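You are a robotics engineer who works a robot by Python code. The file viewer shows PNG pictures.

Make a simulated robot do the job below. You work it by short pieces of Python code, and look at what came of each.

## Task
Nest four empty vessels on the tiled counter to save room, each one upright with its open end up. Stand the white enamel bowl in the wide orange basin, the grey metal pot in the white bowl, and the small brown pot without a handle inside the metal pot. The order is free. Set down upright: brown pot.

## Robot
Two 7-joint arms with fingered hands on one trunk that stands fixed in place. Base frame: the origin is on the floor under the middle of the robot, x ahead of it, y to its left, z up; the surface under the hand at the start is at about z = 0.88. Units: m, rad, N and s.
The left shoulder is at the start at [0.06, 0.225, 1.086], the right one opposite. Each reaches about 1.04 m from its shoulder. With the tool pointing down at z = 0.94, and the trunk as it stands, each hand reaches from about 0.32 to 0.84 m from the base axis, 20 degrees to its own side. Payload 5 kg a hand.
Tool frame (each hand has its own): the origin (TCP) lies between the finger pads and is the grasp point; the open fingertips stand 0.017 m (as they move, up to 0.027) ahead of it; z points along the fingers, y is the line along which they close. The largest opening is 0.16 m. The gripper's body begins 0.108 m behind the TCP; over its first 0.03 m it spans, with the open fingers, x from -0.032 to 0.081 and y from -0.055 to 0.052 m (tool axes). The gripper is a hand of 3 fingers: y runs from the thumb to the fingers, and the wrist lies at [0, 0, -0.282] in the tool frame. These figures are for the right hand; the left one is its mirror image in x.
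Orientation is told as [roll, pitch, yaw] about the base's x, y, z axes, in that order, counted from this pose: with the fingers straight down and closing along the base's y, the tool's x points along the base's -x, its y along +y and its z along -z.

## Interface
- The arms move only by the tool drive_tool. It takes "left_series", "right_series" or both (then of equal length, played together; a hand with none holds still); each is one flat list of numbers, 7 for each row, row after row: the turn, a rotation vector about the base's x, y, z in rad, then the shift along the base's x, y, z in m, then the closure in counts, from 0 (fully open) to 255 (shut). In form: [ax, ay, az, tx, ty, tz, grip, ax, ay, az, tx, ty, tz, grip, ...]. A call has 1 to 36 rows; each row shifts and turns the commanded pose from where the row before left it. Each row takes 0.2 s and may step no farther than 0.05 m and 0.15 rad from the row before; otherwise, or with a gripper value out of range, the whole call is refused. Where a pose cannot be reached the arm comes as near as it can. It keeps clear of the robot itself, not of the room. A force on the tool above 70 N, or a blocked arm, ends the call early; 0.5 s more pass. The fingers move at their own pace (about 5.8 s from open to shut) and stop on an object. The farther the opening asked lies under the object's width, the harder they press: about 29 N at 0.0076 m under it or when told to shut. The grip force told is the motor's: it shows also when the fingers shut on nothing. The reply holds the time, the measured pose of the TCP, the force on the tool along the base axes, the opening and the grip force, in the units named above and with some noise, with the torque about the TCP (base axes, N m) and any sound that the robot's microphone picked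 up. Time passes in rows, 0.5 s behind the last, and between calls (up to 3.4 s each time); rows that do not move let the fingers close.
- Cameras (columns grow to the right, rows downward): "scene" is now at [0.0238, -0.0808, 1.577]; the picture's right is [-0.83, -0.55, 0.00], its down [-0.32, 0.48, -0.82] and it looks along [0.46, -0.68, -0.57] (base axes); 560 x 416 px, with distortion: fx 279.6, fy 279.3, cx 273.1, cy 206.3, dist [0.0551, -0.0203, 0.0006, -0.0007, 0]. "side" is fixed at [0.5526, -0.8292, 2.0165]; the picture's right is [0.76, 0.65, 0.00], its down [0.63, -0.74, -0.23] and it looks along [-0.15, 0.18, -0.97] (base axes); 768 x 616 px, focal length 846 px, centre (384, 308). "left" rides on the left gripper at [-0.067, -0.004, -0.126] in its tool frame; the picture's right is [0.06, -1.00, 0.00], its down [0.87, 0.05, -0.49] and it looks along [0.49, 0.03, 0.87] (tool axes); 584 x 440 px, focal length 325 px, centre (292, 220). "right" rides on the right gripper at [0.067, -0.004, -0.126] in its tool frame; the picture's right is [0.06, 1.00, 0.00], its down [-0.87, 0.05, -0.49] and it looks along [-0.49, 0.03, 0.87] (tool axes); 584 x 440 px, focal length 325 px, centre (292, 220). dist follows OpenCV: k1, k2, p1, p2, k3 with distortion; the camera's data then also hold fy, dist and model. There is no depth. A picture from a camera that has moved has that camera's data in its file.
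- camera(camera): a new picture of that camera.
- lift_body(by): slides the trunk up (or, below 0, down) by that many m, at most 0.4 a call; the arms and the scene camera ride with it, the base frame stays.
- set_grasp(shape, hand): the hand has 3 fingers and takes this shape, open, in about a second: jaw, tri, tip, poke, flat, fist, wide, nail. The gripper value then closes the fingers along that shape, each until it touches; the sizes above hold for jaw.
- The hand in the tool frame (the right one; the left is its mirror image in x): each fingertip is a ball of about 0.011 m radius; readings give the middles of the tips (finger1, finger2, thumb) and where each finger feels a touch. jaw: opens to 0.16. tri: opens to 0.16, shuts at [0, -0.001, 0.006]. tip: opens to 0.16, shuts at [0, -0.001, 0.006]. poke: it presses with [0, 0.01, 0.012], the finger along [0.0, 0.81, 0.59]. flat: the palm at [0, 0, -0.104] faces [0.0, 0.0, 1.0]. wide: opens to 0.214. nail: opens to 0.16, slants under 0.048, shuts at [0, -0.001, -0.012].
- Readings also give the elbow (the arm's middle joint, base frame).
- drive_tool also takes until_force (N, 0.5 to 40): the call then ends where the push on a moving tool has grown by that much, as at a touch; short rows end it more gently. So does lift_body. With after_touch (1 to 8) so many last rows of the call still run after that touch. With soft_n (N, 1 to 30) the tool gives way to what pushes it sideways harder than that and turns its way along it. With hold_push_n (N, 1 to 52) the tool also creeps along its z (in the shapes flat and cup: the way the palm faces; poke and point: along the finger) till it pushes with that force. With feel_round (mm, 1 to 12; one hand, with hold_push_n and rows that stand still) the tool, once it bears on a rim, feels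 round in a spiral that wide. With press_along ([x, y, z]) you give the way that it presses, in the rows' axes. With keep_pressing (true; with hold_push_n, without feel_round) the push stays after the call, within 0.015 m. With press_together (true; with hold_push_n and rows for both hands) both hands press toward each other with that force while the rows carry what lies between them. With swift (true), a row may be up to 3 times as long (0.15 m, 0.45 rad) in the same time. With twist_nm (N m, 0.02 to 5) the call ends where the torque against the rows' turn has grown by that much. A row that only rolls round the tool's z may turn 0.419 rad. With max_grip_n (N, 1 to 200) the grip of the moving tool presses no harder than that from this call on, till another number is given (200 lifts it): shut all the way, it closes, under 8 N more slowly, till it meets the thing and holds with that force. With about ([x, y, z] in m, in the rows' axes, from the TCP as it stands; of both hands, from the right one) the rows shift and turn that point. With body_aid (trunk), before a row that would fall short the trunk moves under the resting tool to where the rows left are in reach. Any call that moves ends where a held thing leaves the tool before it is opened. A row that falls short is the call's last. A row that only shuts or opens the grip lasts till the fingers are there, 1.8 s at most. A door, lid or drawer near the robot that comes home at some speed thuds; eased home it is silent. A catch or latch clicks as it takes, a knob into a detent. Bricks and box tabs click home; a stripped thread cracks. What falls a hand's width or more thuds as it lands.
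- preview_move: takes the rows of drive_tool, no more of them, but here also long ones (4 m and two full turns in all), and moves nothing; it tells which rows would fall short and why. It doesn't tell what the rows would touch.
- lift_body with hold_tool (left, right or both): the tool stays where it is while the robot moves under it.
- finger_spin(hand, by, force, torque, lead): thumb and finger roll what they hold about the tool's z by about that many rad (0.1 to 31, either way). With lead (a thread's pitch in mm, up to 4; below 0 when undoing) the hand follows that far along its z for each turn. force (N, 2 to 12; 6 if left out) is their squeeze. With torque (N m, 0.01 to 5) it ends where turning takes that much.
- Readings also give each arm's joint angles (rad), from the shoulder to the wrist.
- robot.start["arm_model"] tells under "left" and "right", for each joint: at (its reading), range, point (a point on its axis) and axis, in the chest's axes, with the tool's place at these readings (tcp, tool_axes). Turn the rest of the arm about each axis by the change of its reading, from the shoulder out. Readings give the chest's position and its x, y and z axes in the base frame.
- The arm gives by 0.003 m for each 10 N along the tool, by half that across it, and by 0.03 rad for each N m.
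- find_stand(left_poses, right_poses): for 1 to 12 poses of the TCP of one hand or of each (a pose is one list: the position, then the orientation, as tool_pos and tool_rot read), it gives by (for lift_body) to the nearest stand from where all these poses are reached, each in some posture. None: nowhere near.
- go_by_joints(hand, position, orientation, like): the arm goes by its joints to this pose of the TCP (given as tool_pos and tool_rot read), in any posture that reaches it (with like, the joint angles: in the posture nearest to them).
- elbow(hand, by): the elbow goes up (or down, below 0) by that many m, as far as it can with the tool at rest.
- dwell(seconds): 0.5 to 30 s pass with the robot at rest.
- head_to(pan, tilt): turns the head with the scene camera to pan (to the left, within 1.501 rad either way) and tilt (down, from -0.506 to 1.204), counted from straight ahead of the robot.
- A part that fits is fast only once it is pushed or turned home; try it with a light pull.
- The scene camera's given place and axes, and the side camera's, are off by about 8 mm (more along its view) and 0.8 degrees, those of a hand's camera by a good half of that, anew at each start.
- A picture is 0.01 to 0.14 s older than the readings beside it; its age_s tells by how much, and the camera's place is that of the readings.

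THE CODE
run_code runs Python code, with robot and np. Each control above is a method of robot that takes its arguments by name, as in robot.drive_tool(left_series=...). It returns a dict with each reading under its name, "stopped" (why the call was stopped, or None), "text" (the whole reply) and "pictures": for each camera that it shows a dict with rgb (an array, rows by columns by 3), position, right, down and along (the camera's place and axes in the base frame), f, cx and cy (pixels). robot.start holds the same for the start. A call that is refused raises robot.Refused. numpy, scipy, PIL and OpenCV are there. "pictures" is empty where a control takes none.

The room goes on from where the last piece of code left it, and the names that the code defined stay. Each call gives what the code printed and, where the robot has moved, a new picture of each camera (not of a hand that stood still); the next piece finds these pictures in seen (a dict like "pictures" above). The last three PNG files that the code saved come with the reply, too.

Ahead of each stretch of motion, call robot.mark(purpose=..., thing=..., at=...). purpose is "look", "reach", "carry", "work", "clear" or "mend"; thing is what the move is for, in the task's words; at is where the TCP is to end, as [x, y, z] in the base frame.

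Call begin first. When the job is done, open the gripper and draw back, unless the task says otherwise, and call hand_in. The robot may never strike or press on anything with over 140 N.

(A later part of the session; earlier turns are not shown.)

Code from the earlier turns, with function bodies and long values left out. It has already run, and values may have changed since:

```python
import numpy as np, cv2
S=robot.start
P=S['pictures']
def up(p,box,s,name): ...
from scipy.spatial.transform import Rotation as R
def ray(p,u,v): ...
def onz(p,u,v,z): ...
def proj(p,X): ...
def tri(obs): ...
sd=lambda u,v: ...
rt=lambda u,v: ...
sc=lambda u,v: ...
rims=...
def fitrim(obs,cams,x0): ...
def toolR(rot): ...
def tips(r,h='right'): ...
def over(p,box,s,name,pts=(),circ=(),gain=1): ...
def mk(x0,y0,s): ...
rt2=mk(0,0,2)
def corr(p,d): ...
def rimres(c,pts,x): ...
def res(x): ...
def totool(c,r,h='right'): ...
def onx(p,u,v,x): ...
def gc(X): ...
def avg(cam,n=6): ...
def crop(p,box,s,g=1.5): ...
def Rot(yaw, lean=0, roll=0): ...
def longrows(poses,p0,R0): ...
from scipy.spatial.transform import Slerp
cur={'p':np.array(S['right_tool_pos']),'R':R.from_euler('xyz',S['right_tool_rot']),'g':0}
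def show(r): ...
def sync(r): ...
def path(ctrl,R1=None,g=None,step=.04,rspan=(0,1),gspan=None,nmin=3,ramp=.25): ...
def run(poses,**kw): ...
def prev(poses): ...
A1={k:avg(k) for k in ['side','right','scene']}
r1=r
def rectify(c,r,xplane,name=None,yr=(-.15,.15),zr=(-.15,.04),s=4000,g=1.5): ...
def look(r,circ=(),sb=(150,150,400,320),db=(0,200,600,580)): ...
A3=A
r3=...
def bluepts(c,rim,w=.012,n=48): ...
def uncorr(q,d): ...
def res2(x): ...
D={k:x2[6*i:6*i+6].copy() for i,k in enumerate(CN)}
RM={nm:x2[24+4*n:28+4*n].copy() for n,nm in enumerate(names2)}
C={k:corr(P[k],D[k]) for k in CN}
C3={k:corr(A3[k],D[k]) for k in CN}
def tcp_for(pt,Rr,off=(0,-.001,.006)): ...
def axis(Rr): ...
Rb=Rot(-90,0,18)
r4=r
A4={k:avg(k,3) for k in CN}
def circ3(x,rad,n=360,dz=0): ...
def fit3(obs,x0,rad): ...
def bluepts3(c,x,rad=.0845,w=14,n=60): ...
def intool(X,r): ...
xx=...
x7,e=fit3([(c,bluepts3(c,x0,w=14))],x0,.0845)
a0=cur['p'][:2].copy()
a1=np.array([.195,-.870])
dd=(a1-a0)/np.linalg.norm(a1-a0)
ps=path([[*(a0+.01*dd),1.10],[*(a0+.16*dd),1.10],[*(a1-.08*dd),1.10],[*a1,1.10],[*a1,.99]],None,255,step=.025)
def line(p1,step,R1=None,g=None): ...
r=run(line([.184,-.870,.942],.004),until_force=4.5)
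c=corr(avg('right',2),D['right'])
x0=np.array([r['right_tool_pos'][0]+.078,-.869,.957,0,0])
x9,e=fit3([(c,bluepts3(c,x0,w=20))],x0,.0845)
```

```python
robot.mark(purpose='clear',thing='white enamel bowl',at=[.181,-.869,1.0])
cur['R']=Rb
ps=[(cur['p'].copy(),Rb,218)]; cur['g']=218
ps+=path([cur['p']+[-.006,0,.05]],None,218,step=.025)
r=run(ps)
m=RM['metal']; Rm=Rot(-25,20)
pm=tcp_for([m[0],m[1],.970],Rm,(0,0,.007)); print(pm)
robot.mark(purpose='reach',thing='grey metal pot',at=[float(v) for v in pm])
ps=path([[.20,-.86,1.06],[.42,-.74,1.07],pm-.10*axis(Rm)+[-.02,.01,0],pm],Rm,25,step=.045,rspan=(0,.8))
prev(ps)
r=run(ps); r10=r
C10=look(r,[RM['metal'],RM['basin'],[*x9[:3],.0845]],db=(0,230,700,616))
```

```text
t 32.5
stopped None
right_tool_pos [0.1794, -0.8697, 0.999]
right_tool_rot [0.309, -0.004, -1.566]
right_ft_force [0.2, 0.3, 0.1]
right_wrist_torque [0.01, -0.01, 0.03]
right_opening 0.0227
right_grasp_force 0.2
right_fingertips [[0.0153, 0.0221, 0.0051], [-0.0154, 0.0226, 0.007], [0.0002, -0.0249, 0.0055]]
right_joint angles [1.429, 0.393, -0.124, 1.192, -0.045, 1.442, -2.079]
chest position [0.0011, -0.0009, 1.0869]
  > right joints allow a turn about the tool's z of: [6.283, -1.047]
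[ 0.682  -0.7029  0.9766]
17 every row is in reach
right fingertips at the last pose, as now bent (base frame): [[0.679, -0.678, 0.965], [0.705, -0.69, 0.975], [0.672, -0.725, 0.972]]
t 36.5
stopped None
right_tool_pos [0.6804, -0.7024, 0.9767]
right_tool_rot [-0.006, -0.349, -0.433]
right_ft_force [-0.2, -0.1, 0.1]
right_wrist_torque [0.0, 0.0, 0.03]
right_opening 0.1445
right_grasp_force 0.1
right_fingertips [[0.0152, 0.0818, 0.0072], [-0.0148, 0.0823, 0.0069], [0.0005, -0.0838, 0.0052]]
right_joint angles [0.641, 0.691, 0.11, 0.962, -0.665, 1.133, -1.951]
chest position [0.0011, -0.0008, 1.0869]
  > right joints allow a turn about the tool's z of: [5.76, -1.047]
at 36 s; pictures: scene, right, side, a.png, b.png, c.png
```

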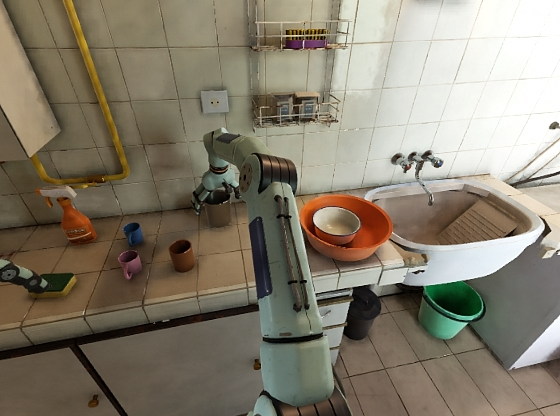

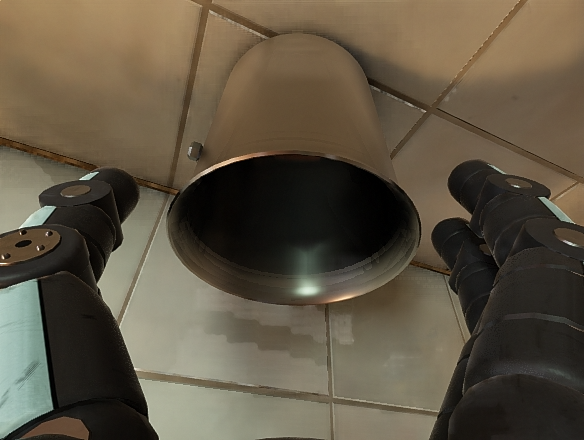

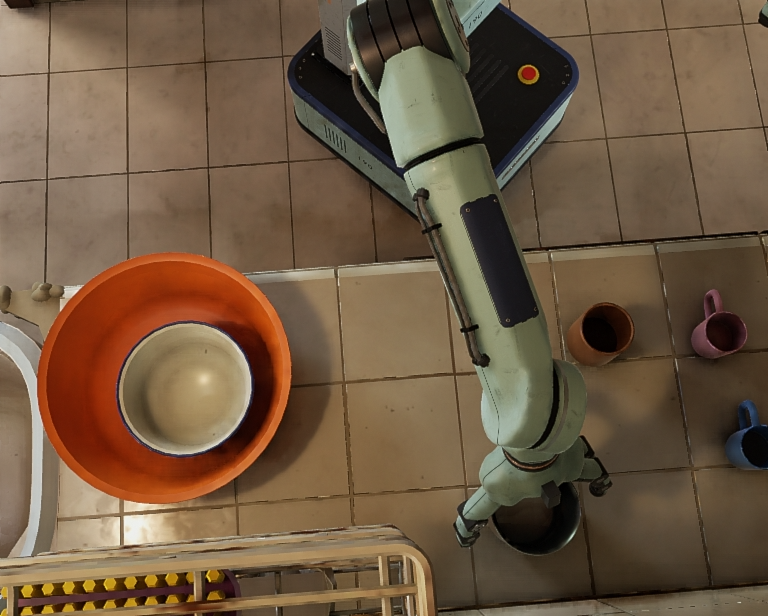

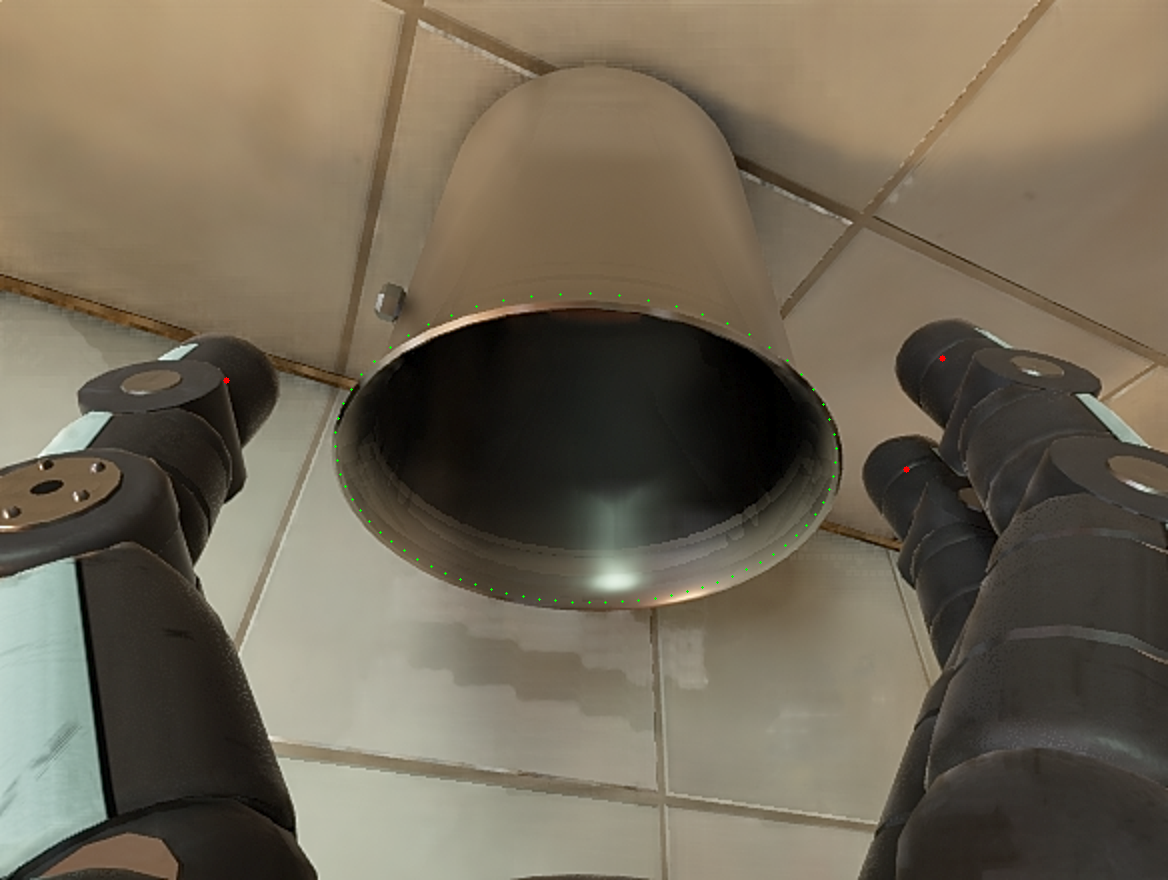

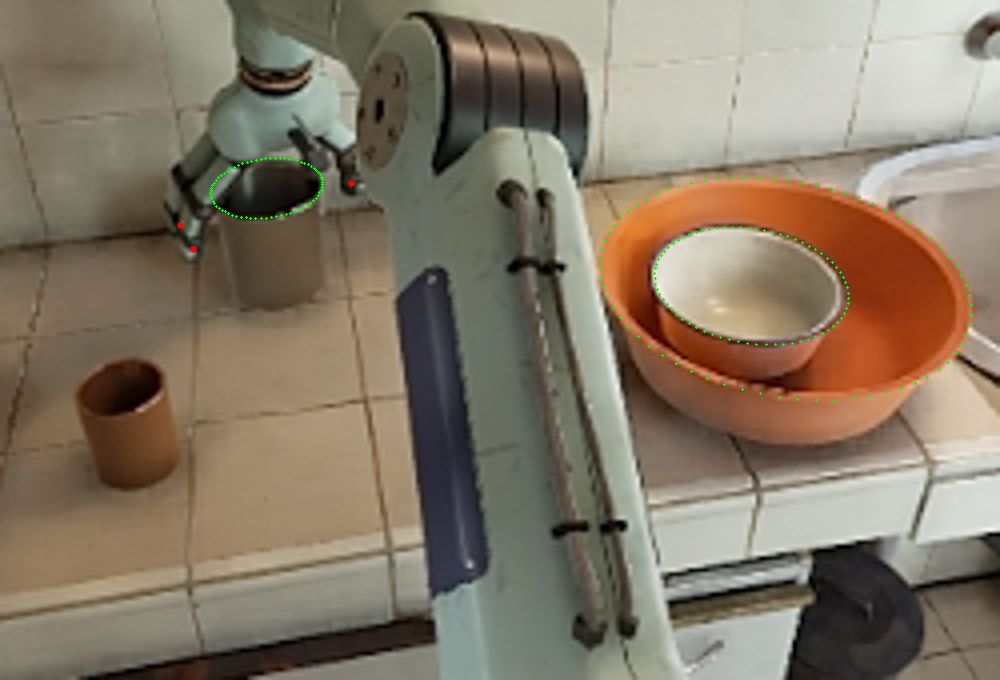

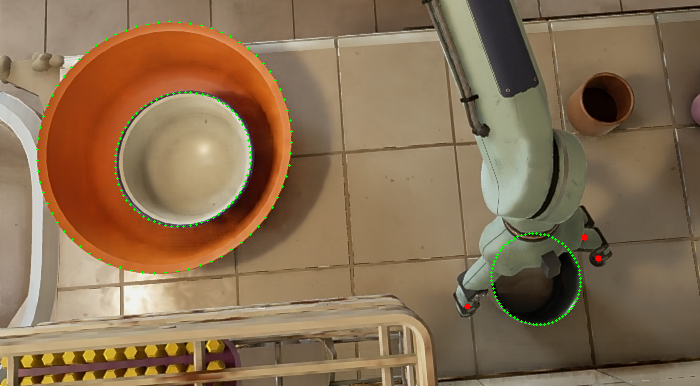

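```python
mo=[rt2(*a) for a in [(333,450),(352,388),(420,332),(500,306),(590,299),(690,312),(780,356),(830,410),(843,465),(820,530),(740,584),(610,611),(480,595),(380,540)]]
mi=[rt2(*a) for a in [(420,342),(500,317),(590,309),(690,321),(770,360)]]
xm,e=fitrim({'r':mo,'side':rims['metal']['side'],'r0':rims['metal']['right']},{'r':C10['right'],'side':C['side'],'r0':C['right']},RM['metal']); print(xm,e)
print([np.hypot(*(onz(C10['right'],*uv,xm[2])[:2]-xm[:2])).round(4) for uv in mi+mo])
pm2=pm+[.002,-.001,0]
r=run([(pm2,Rm,255)]*3); r11=r
```

```text
[ 0.6831 -0.7034  0.9988  0.0515] 0.0012005941580638926
[np.float64(0.05), np.float64(0.0495), np.float64(0.0496), np.float64(0.0504), np.float64(0.0501), np.float64(0.0511), np.float64(0.0514), np.float64(0.0516), np.float64(0.0515), np.float64(0.0515), np.float64(0.052), np.float64(0.0517), np.float64(0.0519), np.float64(0.052), np.float64(0.0532), np.float64(0.0528), np.float64(0.0526), np.float64(0.0525), np.float64(0.0511)]
t 37.5
stopped None
right_tool_pos [0.6828, -0.7036, 0.977]
right_tool_rot [-0.006, -0.35, -0.435]
right_ft_force [0.2, -0.1, 0.1]
right_wrist_torque [0.01, 0.01, -0.01]
right_opening 0.1288
right_grasp_force 0.0
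right_fingertips [[0.0146, 0.0734, 0.0074], [-0.0142, 0.073, 0.0056], [-0.0003, -0.0755, 0.0046]]
right_joint angles [0.641, 0.698, 0.11, 0.949, -0.665, 1.138, -1.957]
chest position [0.0011, -0.0008, 1.0869]
  > right_mean force: [-0.39, -0.05, -0.13]
  > right joints allow a turn about the tool's z of: [5.76, -1.047]
at 38 s; pictures: scene, right, side
```

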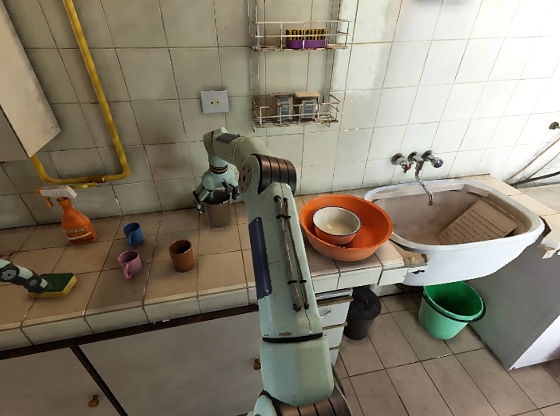

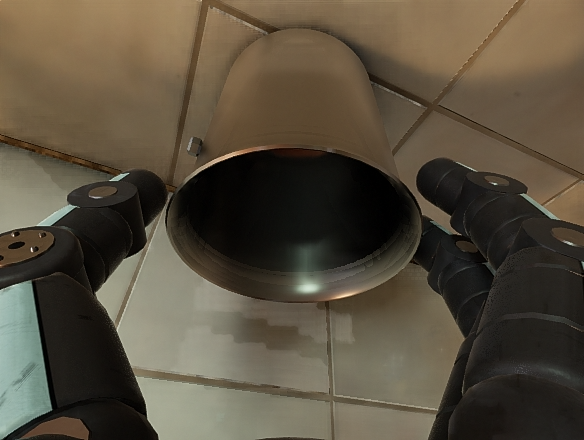

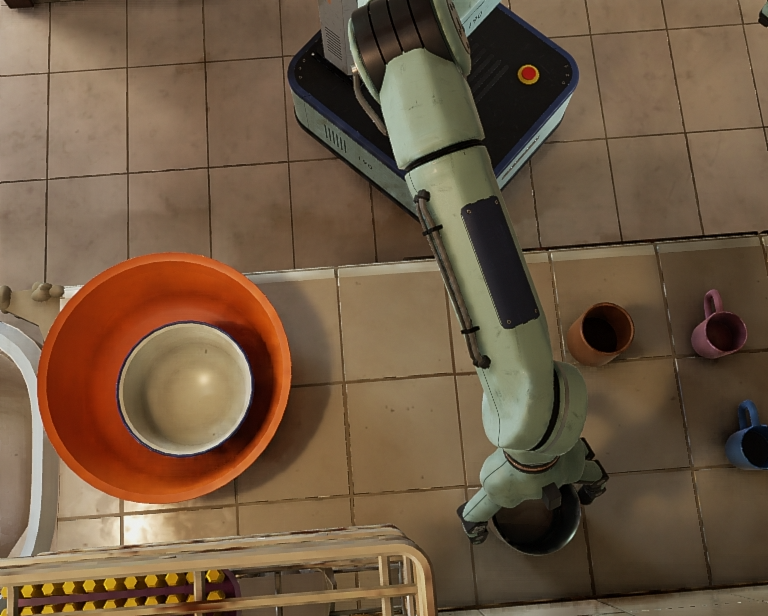

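```python
r=robot.dwell(seconds=.5); show(r); r11=r
```

```text
t 39.4
stopped None
right_tool_pos [0.683, -0.7036, 0.9765]
right_tool_rot [-0.006, -0.35, -0.435]
right_ft_force [-0.5, -0.6, 0.0]
right_wrist_torque [0.01, -0.02, -0.03]
right_opening 0.0927
right_grasp_force 25.3
right_fingertips [[0.0148, 0.0543, 0.0062], [-0.0154, 0.0563, 0.0061], [-0.0002, -0.0616, 0.0051]]
right_joint angles [0.641, 0.698, 0.112, 0.948, -0.665, 1.138, -1.957]
chest position [0.0011, -0.0008, 1.0869]
  > right_mean force: [-0.43, -0.22, -0.4]
  > right_touch: [[0.0124, 0.0447, 0.0071], -, [-0.0017, -0.0524, -0.0203]]
at 39 s; pictures: scene, right, side
```

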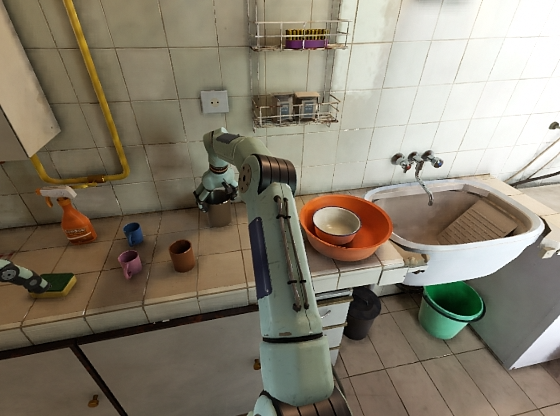

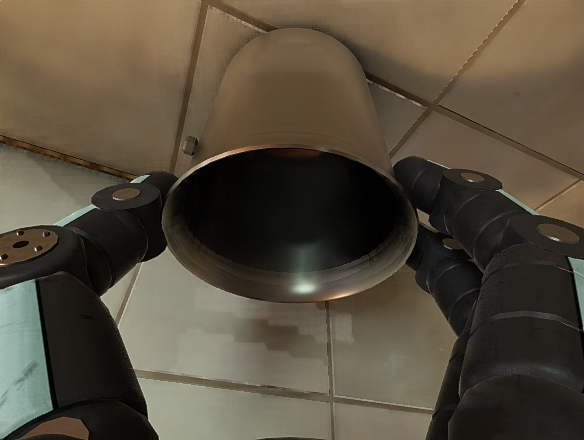

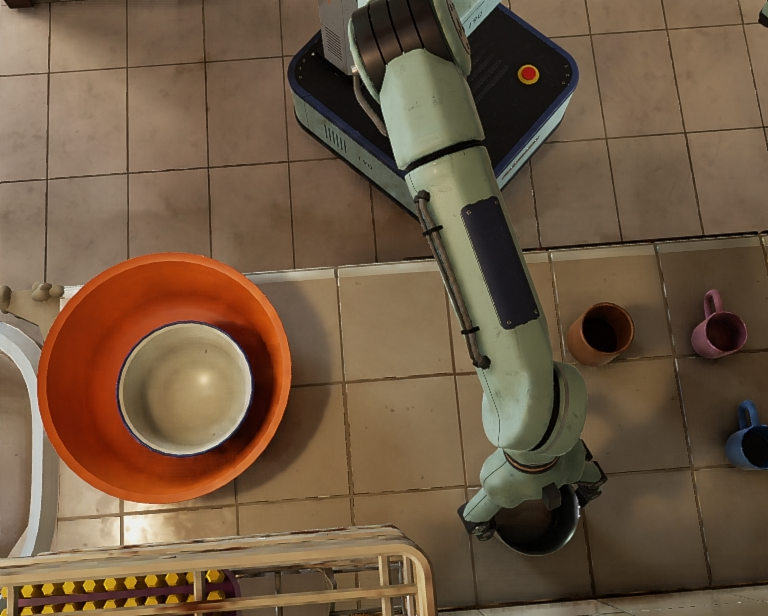

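```python
bowlc=np.array([.264,-.869])
robot.mark(purpose='carry',thing='grey metal pot',at=[.264,-.867,.983])
r=run(path([cur['p']+[-.004,.004,.035]],None,255,step=.012)); r12=r
C12=look(r,[xm+[-.004,.004,.035,0]],db=(380,330,680,616))
```

```text
t 40.5
stopped None
right_tool_pos [0.6795, -0.7004, 1.0123]
right_tool_rot [-0.006, -0.35, -0.435]
right_ft_force [0.2, 1.1, -0.9]
right_wrist_torque [-0.01, 0.02, 0.0]
right_opening 0.0864
right_grasp_force 29.2
right_fingertips [[0.0148, 0.0543, 0.0062], [-0.0155, 0.0557, 0.006], [0.0003, -0.0543, 0.0044]]
right_joint angles [0.62, 0.663, 0.105, 0.922, -0.679, 1.213, -1.986]
chest position [0.001, -0.0008, 1.0869]
  > right_touch: [[0.0129, 0.0477, 0.0067], [-0.0132, 0.0478, 0.0059], [-0.0011, -0.0459, 0.0058]]
  > right joints allow a turn about the tool's z of: [5.76, -1.047]
at 41 s; pictures: scene, right, side, a.png, b.png, c.png
```

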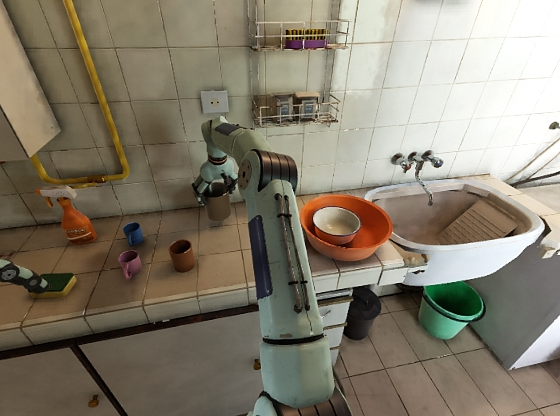

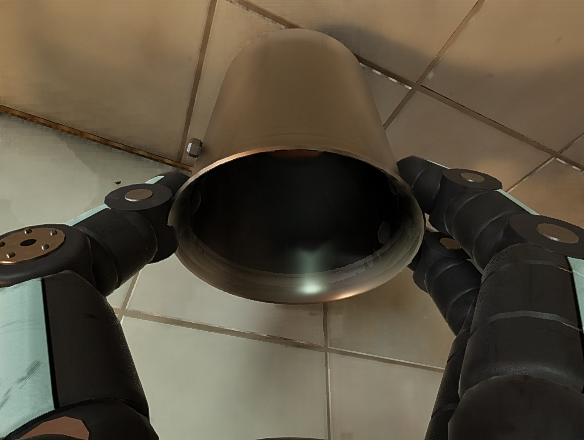

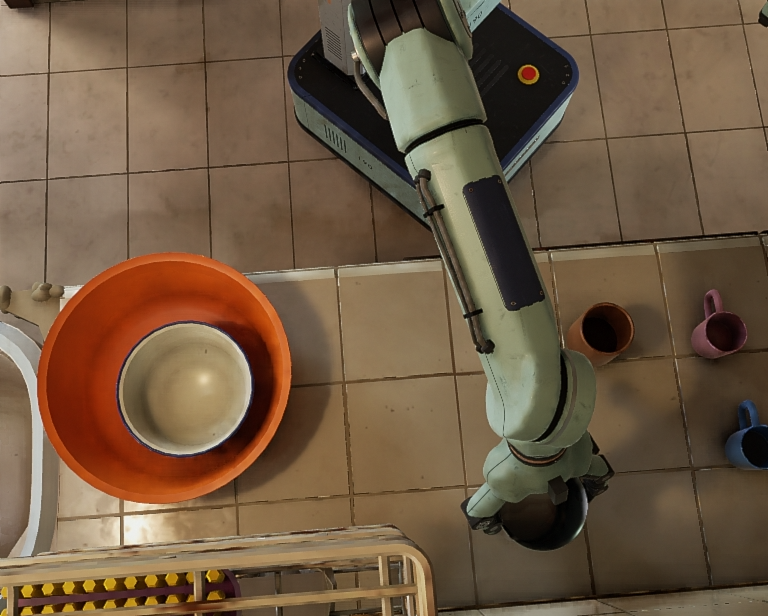

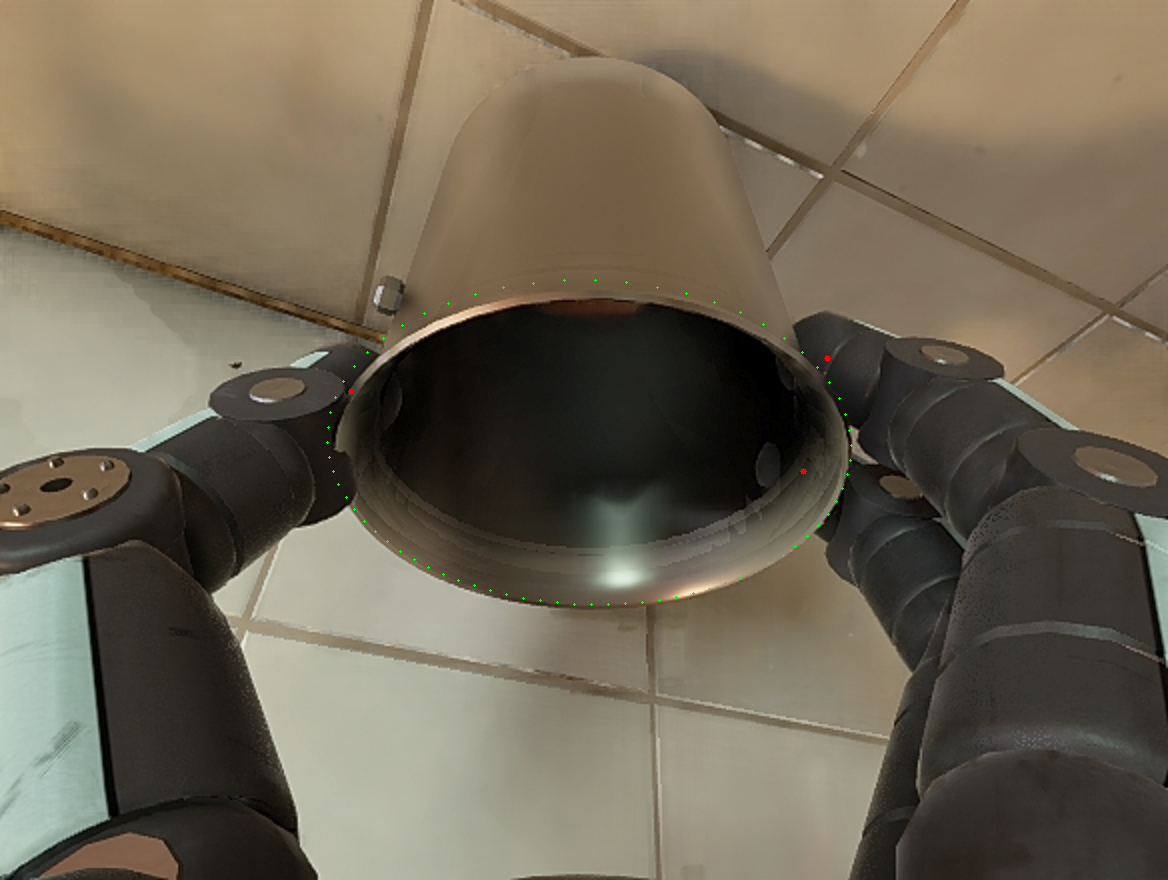

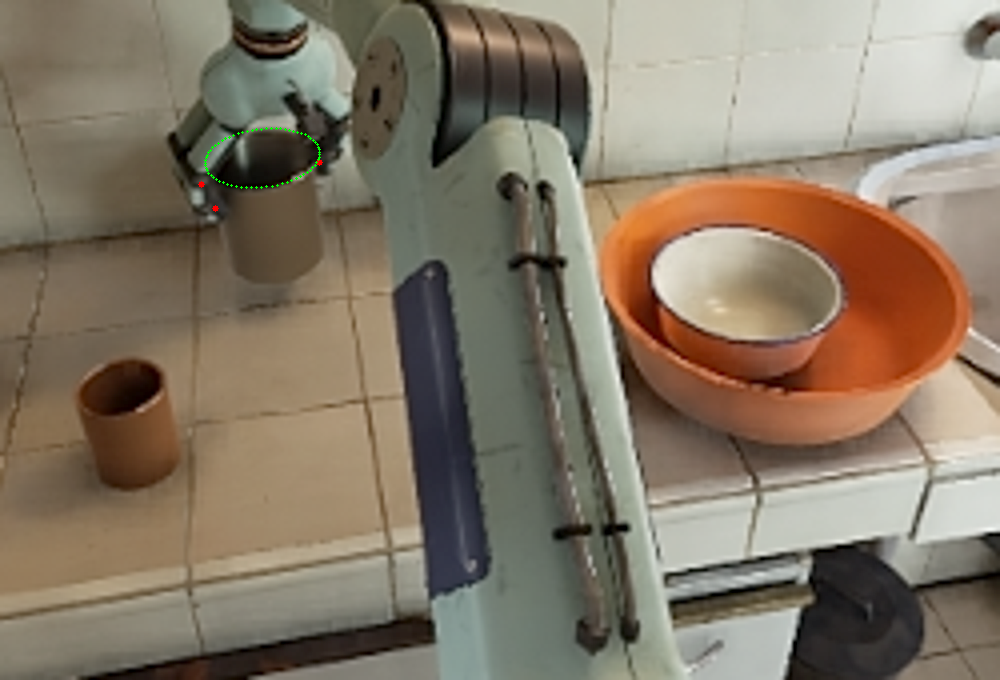

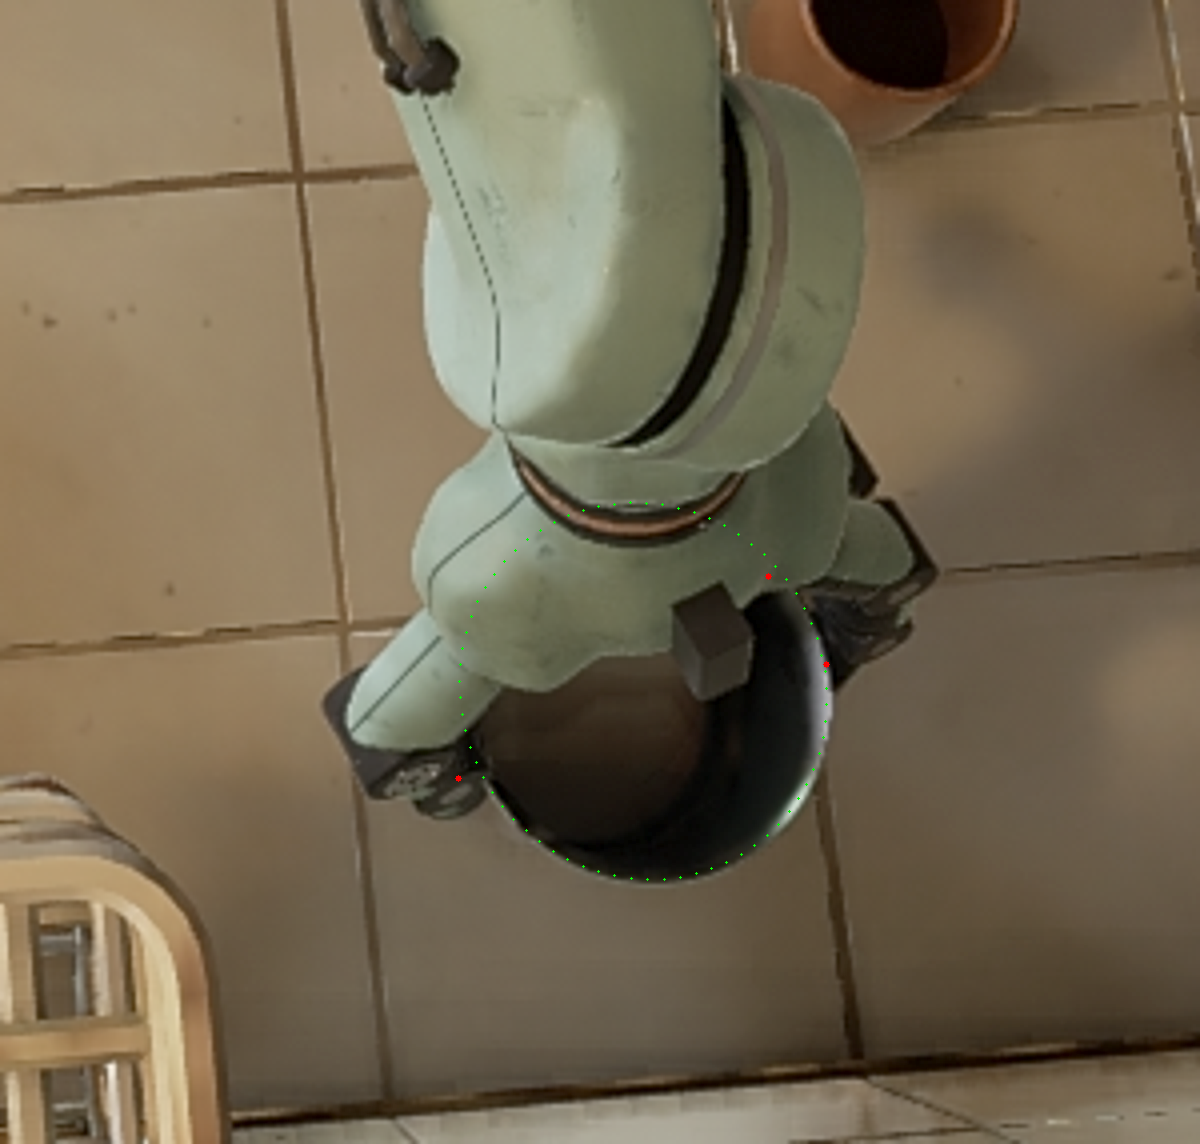

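```python
Rm2=Rot(-52,20)
pe=tcp_for([*bowlc,.976],Rm2,(0,0,.006)); print(pe)
a0=cur['p'][:2].copy(); a1=pe[:2]; dd=(a1-a0)/np.linalg.norm(a1-a0)
ps=path([[*(a0+[-.02,.012]),1.085],[*(a0+.2*dd+[-.015,.02]),1.103],[*(a1-.09*dd),1.103],[*a1,1.103],[*a1,.996]],Rm2,255,step=.036,rspan=(.05,.8))
prev(ps)
r=run(ps)
if not r['stopped']:
    r=run(line([*a1,.977],.003),until_force=3.0)
r13=r
C13=look(r,[[*bowlc,.9564,.0845],[*bowlc,1.004,.0515]],sb=(200,130,450,300),db=(0,150,400,530))
```

```text
[ 0.2627 -0.8674  0.9816]
20 every row is in reach
right fingertips at the last pose, as now bent (base frame): [[0.297, -0.825, 0.985], [0.315, -0.846, 0.995], [0.22, -0.903, 0.992]]
t 45.0
stopped None
right_tool_pos [0.2619, -0.8676, 0.9947]
right_tool_rot [-0.009, -0.353, -0.905]
right_ft_force [0.4, 0.3, -0.9]
right_wrist_torque [0.0, 0.0, 0.0]
right_opening 0.0864
right_grasp_force 29.0
right_fingertips [[0.0148, 0.0543, 0.0062], [-0.0155, 0.0557, 0.006], [0.0003, -0.0543, 0.0044]]
right_joint angles [1.246, 0.251, -0.038, 1.494, -0.162, 0.852, -2.238]
chest position [0.001, -0.0009, 1.087]
  > right_touch: [[0.013, 0.0475, 0.0073], [-0.0143, 0.0469, 0.0068], [-0.001, -0.0462, 0.0048]]
  > right joints allow a turn about the tool's z of: [6.283, -0.873]
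t 46.8
stopped stopped in row 7 (right hand): the force on the tool changed by as much as was asked; the commanded pose now lies on the row's line, as far along as the tool got
right_tool_pos [0.2616, -0.8674, 0.9855]
right_tool_rot [-0.008, -0.352, -0.905]
right_ft_force [-0.9, -1.1, 0.0]
right_wrist_torque [0.01, -0.01, 0.01]
right_opening 0.0864
right_grasp_force 28.8
right_fingertips [[0.0148, 0.0543, 0.0062], [-0.0155, 0.0557, 0.006], [0.0003, -0.0543, 0.0044]]
right_joint angles [1.25, 0.264, -0.037, 1.504, -0.15, 0.827, -2.236]
chest position [0.001, -0.0008, 1.0869]
  > right_touch: [[0.0135, 0.0476, 0.0067], [-0.0141, 0.047, 0.0053], [-0.0011, -0.0467, 0.0051]]
  > right joints allow a turn about the tool's z of: [6.283, -0.873]
  > stopped in row 7 (right hand): the force on the tool changed by as much as was asked; the commanded pose now lies on the row's line, as far along as the tool got
at 47 s; pictures: scene, right, side, a.png, b.png, c.png
```

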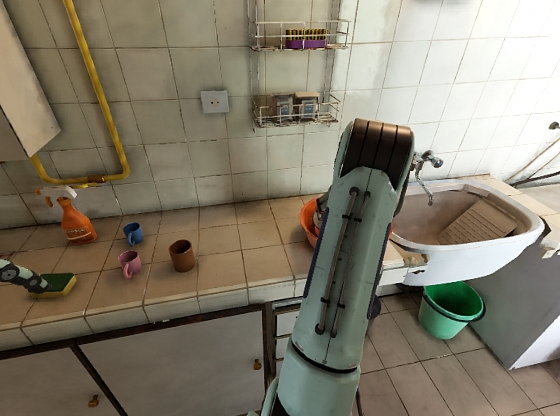

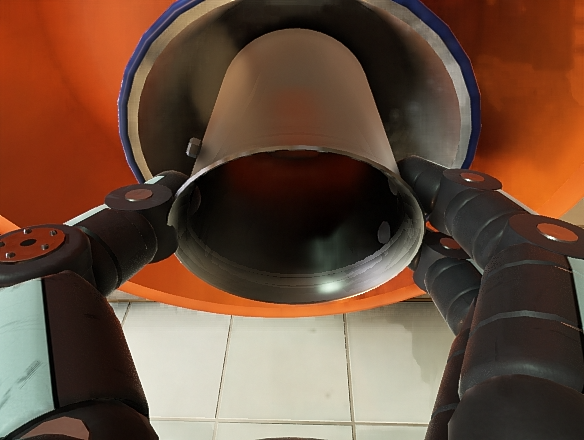

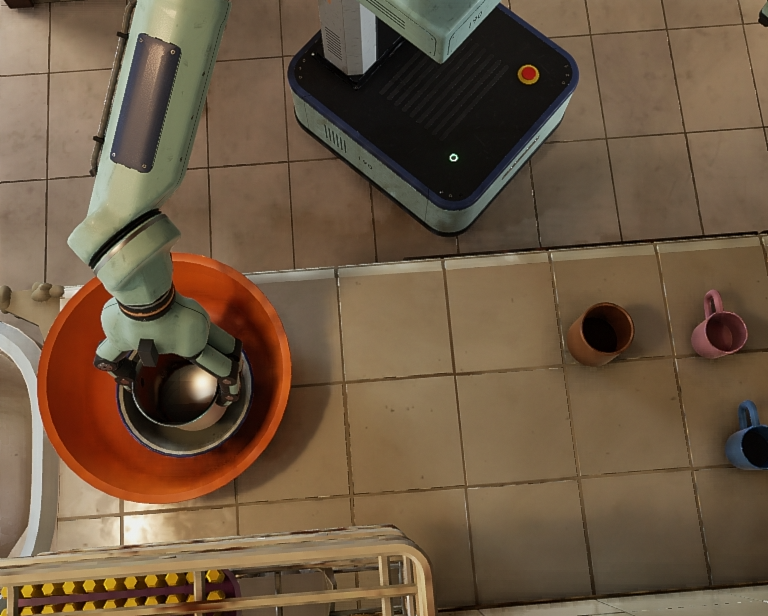

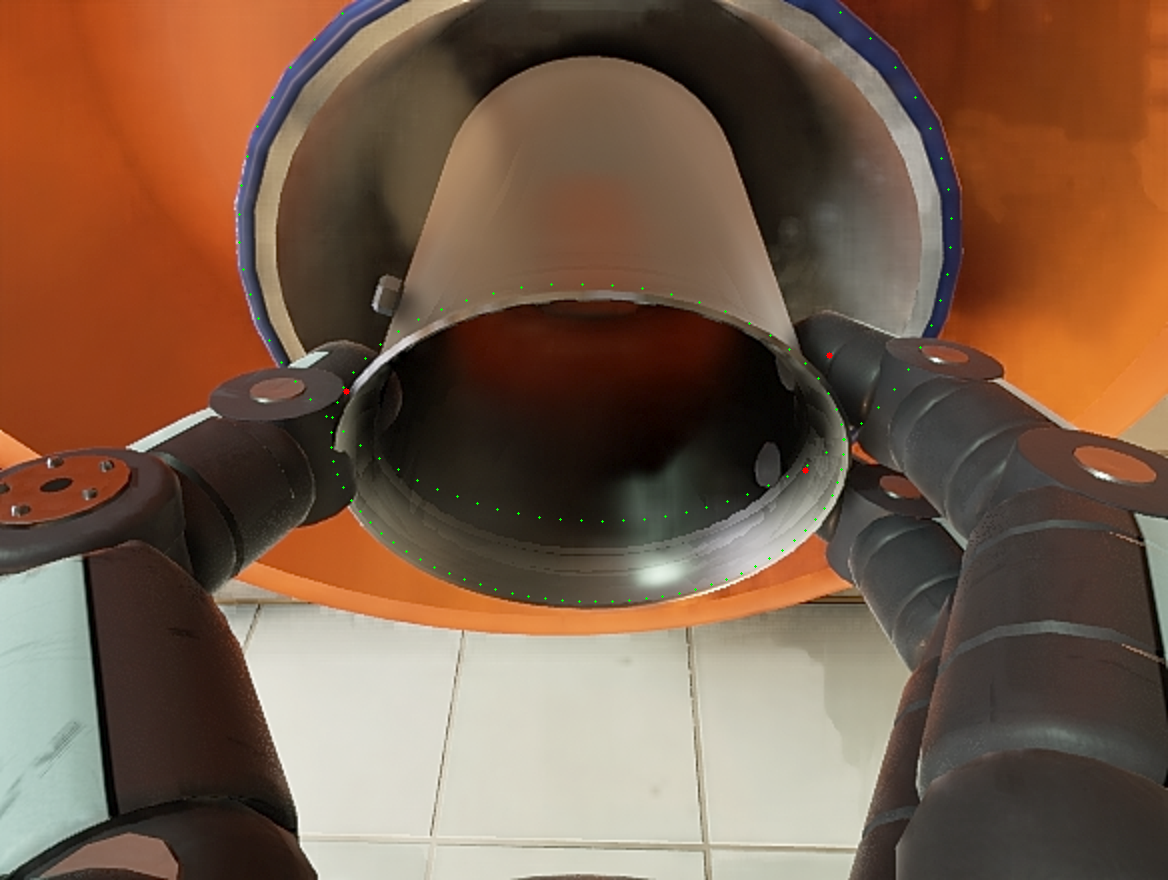

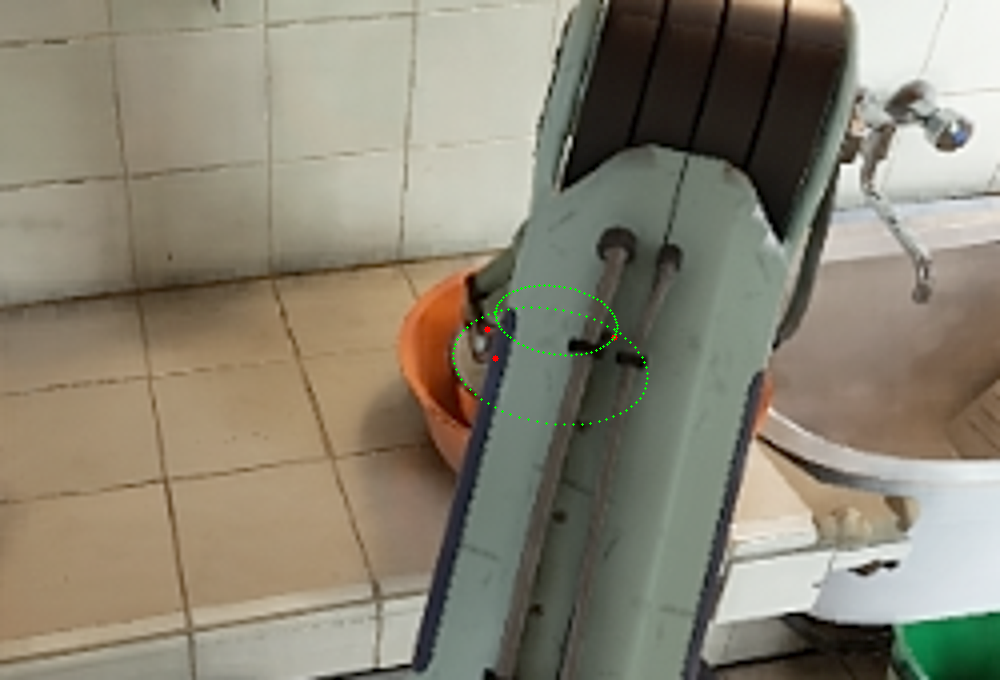

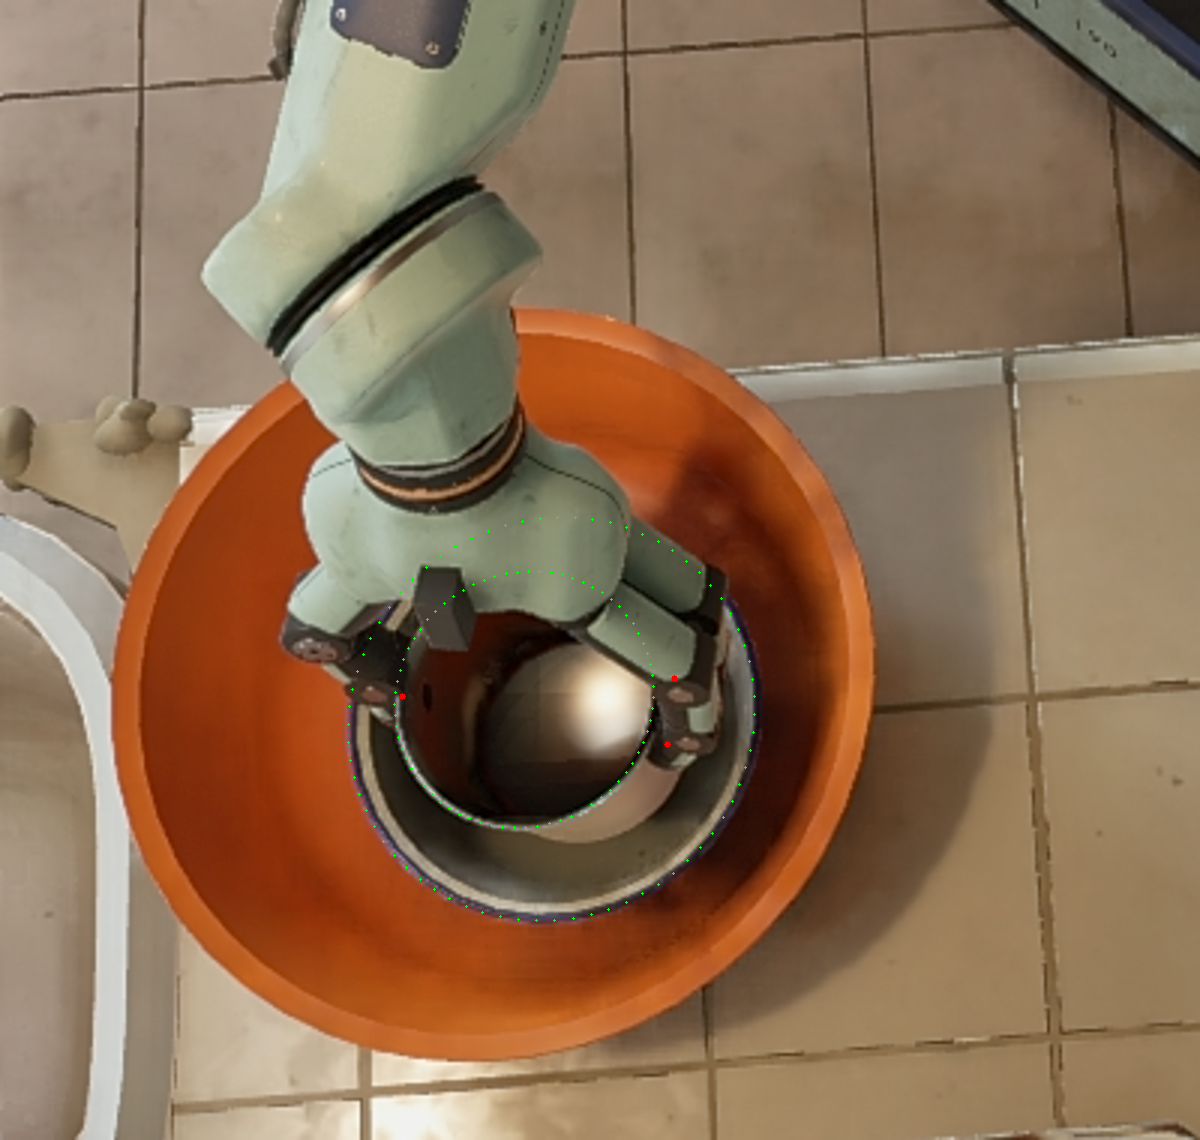

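```python
# nominal hand camera in the tool frame, with the fitted correction
Bs=[totool(p,rr) for p,rr in [(P['right'],S),(A1['right'],r1),(A3['right'],r3),(A4['right'],r4)]]
ct0=dict(Bs[0]); 
for k in ['right','down','along']: ct0[k]=np.mean([b[k] for b in Bs],0)
ct0['position']=np.array([.067,-.0038,-.1265]); ct=corr(ct0,D['right']); print(ct['position'])
for w in [.009,.011,.013,.015,.017]:
    print(w,'f1 dip',onx(ct,*rt2(741,331),.015+w)[1:],'f2 dip',onx(ct,*rt2(715,463),-.015+w)[1:],'f1 pip',onx(ct,*rt2(914,422),.015+w)[1:],'t dip',onx(ct,*rt2(469,393),w)[1:],'t pip',onx(ct,*rt2(259,457),w)[1:])
print('opening .035')
for w in [.013,.015]:
    print(w,'f1 dip',onx(ct,410.5,169.5,.015+w)[1:],'f2 dip',onx(ct,395,235,-.015+w)[1:],'f1 pip',onx(ct,502.5,219,.015+w)[1:],'t dip',onx(ct,191,195,w)[1:],'t pip',onx(ct,81,232.5,w)[1:])
# disc radii
print(onx(ct,*rt2(408,397),.013)[1]-onx(ct,*rt2(532,402),.013)[1], onx(ct,*rt2(688,333),.027)[1]-onx(ct,*rt2(795,343),.027)[1])
# brown pot size
for cc,pts in [(C3['right'],[rt2(*a) for a in [(1160,374),(1125,405),(1103,440),(1098,470),(1112,498),(1145,508)]])]:
    print([np.hypot(*(onz(cc,*uv,RM['brown'][2])[:2]-RM['brown'][:2])).round(4) for uv in pts])
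    print([np.hypot(*(onz(cc,*rt2(*uv),.882)[:2]-RM['brown'][:2])).round(4) for uv in [(968,355),(1000,298),(1070,268)]])
print([np.hypot(*(onz(C10['right'],*rt2(*uv),.881)[:2]-xm[:2])).round(4) for uv in [(480,112),(540,75),(600,66),(670,82),(720,128)]])
```

```text
[ 0.0674 -0.0038 -0.1318]
0.009 f1 dip [ 0.0302 -0.0064] f2 dip [ 0.0294 -0.0086] f1 pip [ 0.0492 -0.0436] t dip [-0.0243 -0.011 ] t pip [-0.0544 -0.0397]
0.011 f1 dip [ 0.0287 -0.0122] f2 dip [ 0.0285 -0.012 ] f1 pip [ 0.0467 -0.0476] t dip [-0.0236 -0.0152] t pip [-0.0527 -0.0428]
0.013 f1 dip [ 0.0271 -0.0179] f2 dip [ 0.0275 -0.0153] f1 pip [ 0.0443 -0.0517] t dip [-0.0229 -0.0193] t pip [-0.0509 -0.046 ]
0.015 f1 dip [ 0.0255 -0.0237] f2 dip [ 0.0266 -0.0187] f1 pip [ 0.0418 -0.0558] t dip [-0.0222 -0.0234] t pip [-0.0492 -0.0491]
0.017 f1 dip [ 0.024  -0.0295] f2 dip [ 0.0257 -0.0221] f1 pip [ 0.0394 -0.0598] t dip [-0.0215 -0.0276] t pip [-0.0475 -0.0523]
opening .035
0.013 f1 dip [ 0.0414 -0.02  ] f2 dip [ 0.0432 -0.0168] f1 pip [ 0.0553 -0.0552] t dip [-0.039  -0.0203] t pip [-0.0635 -0.0497]
0.015 f1 dip [ 0.0391 -0.0257] f2 dip [ 0.0418 -0.0201] f1 pip [ 0.0523 -0.0591] t dip [-0.0377 -0.0244] t pip [-0.0613 -0.0527]
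-0.02302175150949924 -0.019335186966215865
[np.float64(0.0303), np.float64(0.0297), np.float64(0.0298), np.float64(0.0303), np.float64(0.0311), np.float64(0.0303)]
[np.float64(0.0353), np.float64(0.0367), np.float64(0.0352)]
[np.float64(0.0448), np.float64(0.0426), np.float64(0.0422), np.float64(0.0437), np.float64(0.0453)]
at 47 s; pictures: none, as the robot has not moved
```

```python
robot.mark(purpose='clear',thing='grey metal pot',at=[.262,-.86,1.045])
cur['R']=Rm2
ps=[(cur['p'].copy(),Rm2,60)]; cur['g']=60
ps+=path([cur['p']+[0,.006,.06]],None,60,step=.028)
r=run(ps)
br=RM['brown']; Rp=Rot(-30); ty=Rp.apply([0,1,0])
def pinch_tcp(br,depth=.011): return tcp_for(np.r_[br[:2],br[2]-depth]-.029*ty,Rp,(0,-.001,.0055))
pp=pinch_tcp(br); print(pp)
robot.mark(purpose='reach',thing='small brown pot',at=[float(v) for v in pp])
ps=path([[.29,-.82,1.075],[*(pp[:2]-[.02,.02]),1.075],pp+[0,0,.036]],Rp,223,step=.042,rspan=(.05,.8)); prev(ps)
ps+=[ps[-1]]
r=run(ps); r14=r
C14=look(r,[br,[*bowlc,1.006,.0515],[*bowlc,.9564,.0845]],sb=(130,150,400,320),db=(0,200,700,580))
```

```text
t 49.5
stopped None
right_tool_pos [0.2607, -0.8606, 1.0439]
right_tool_rot [-0.009, -0.352, -0.905]
right_ft_force [0.0, 0.2, -0.1]
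right_wrist_torque [0.02, 0.0, -0.03]
right_opening 0.1194
right_grasp_force 0.1
right_fingertips [[0.0155, 0.0712, 0.0073], [-0.0146, 0.0725, 0.0065], [0.0006, -0.0733, 0.0052]]
right_joint angles [1.225, 0.192, -0.045, 1.452, -0.215, 0.97, -2.246]
chest position [0.0011, -0.0009, 1.0869]
  > right joints allow a turn about the tool's z of: [6.283, -0.873]
[ 0.607  -0.4903  0.9547]
16 every row is in reach
right fingertips at the last pose, as now bent (base frame): [[0.629, -0.421, 0.982], [0.656, -0.435, 0.982], [0.571, -0.554, 0.985]]
t 53.2
stopped None
right_tool_pos [0.6056, -0.4893, 0.9896]
right_tool_rot [-0.006, -0.002, -0.519]
right_ft_force [-0.4, 0.5, 0.7]
right_wrist_torque [0.01, 0.01, -0.01]
right_opening 0.0205
right_grasp_force 0.1
right_fingertips [[0.0152, 0.02, 0.0057], [-0.0145, 0.0202, 0.0059], [0.0007, -0.0222, 0.0049]]
right_joint angles [0.478, 0.515, 0.237, 1.37, -0.904, 1.433, -1.574]
chest position [0.0005, -0.0015, 1.0862]
  > right joints allow a turn about the tool's z of: [6.283, -1.396]
at 53 s; pictures: scene, right, side, a.png, b.png, c.png
```

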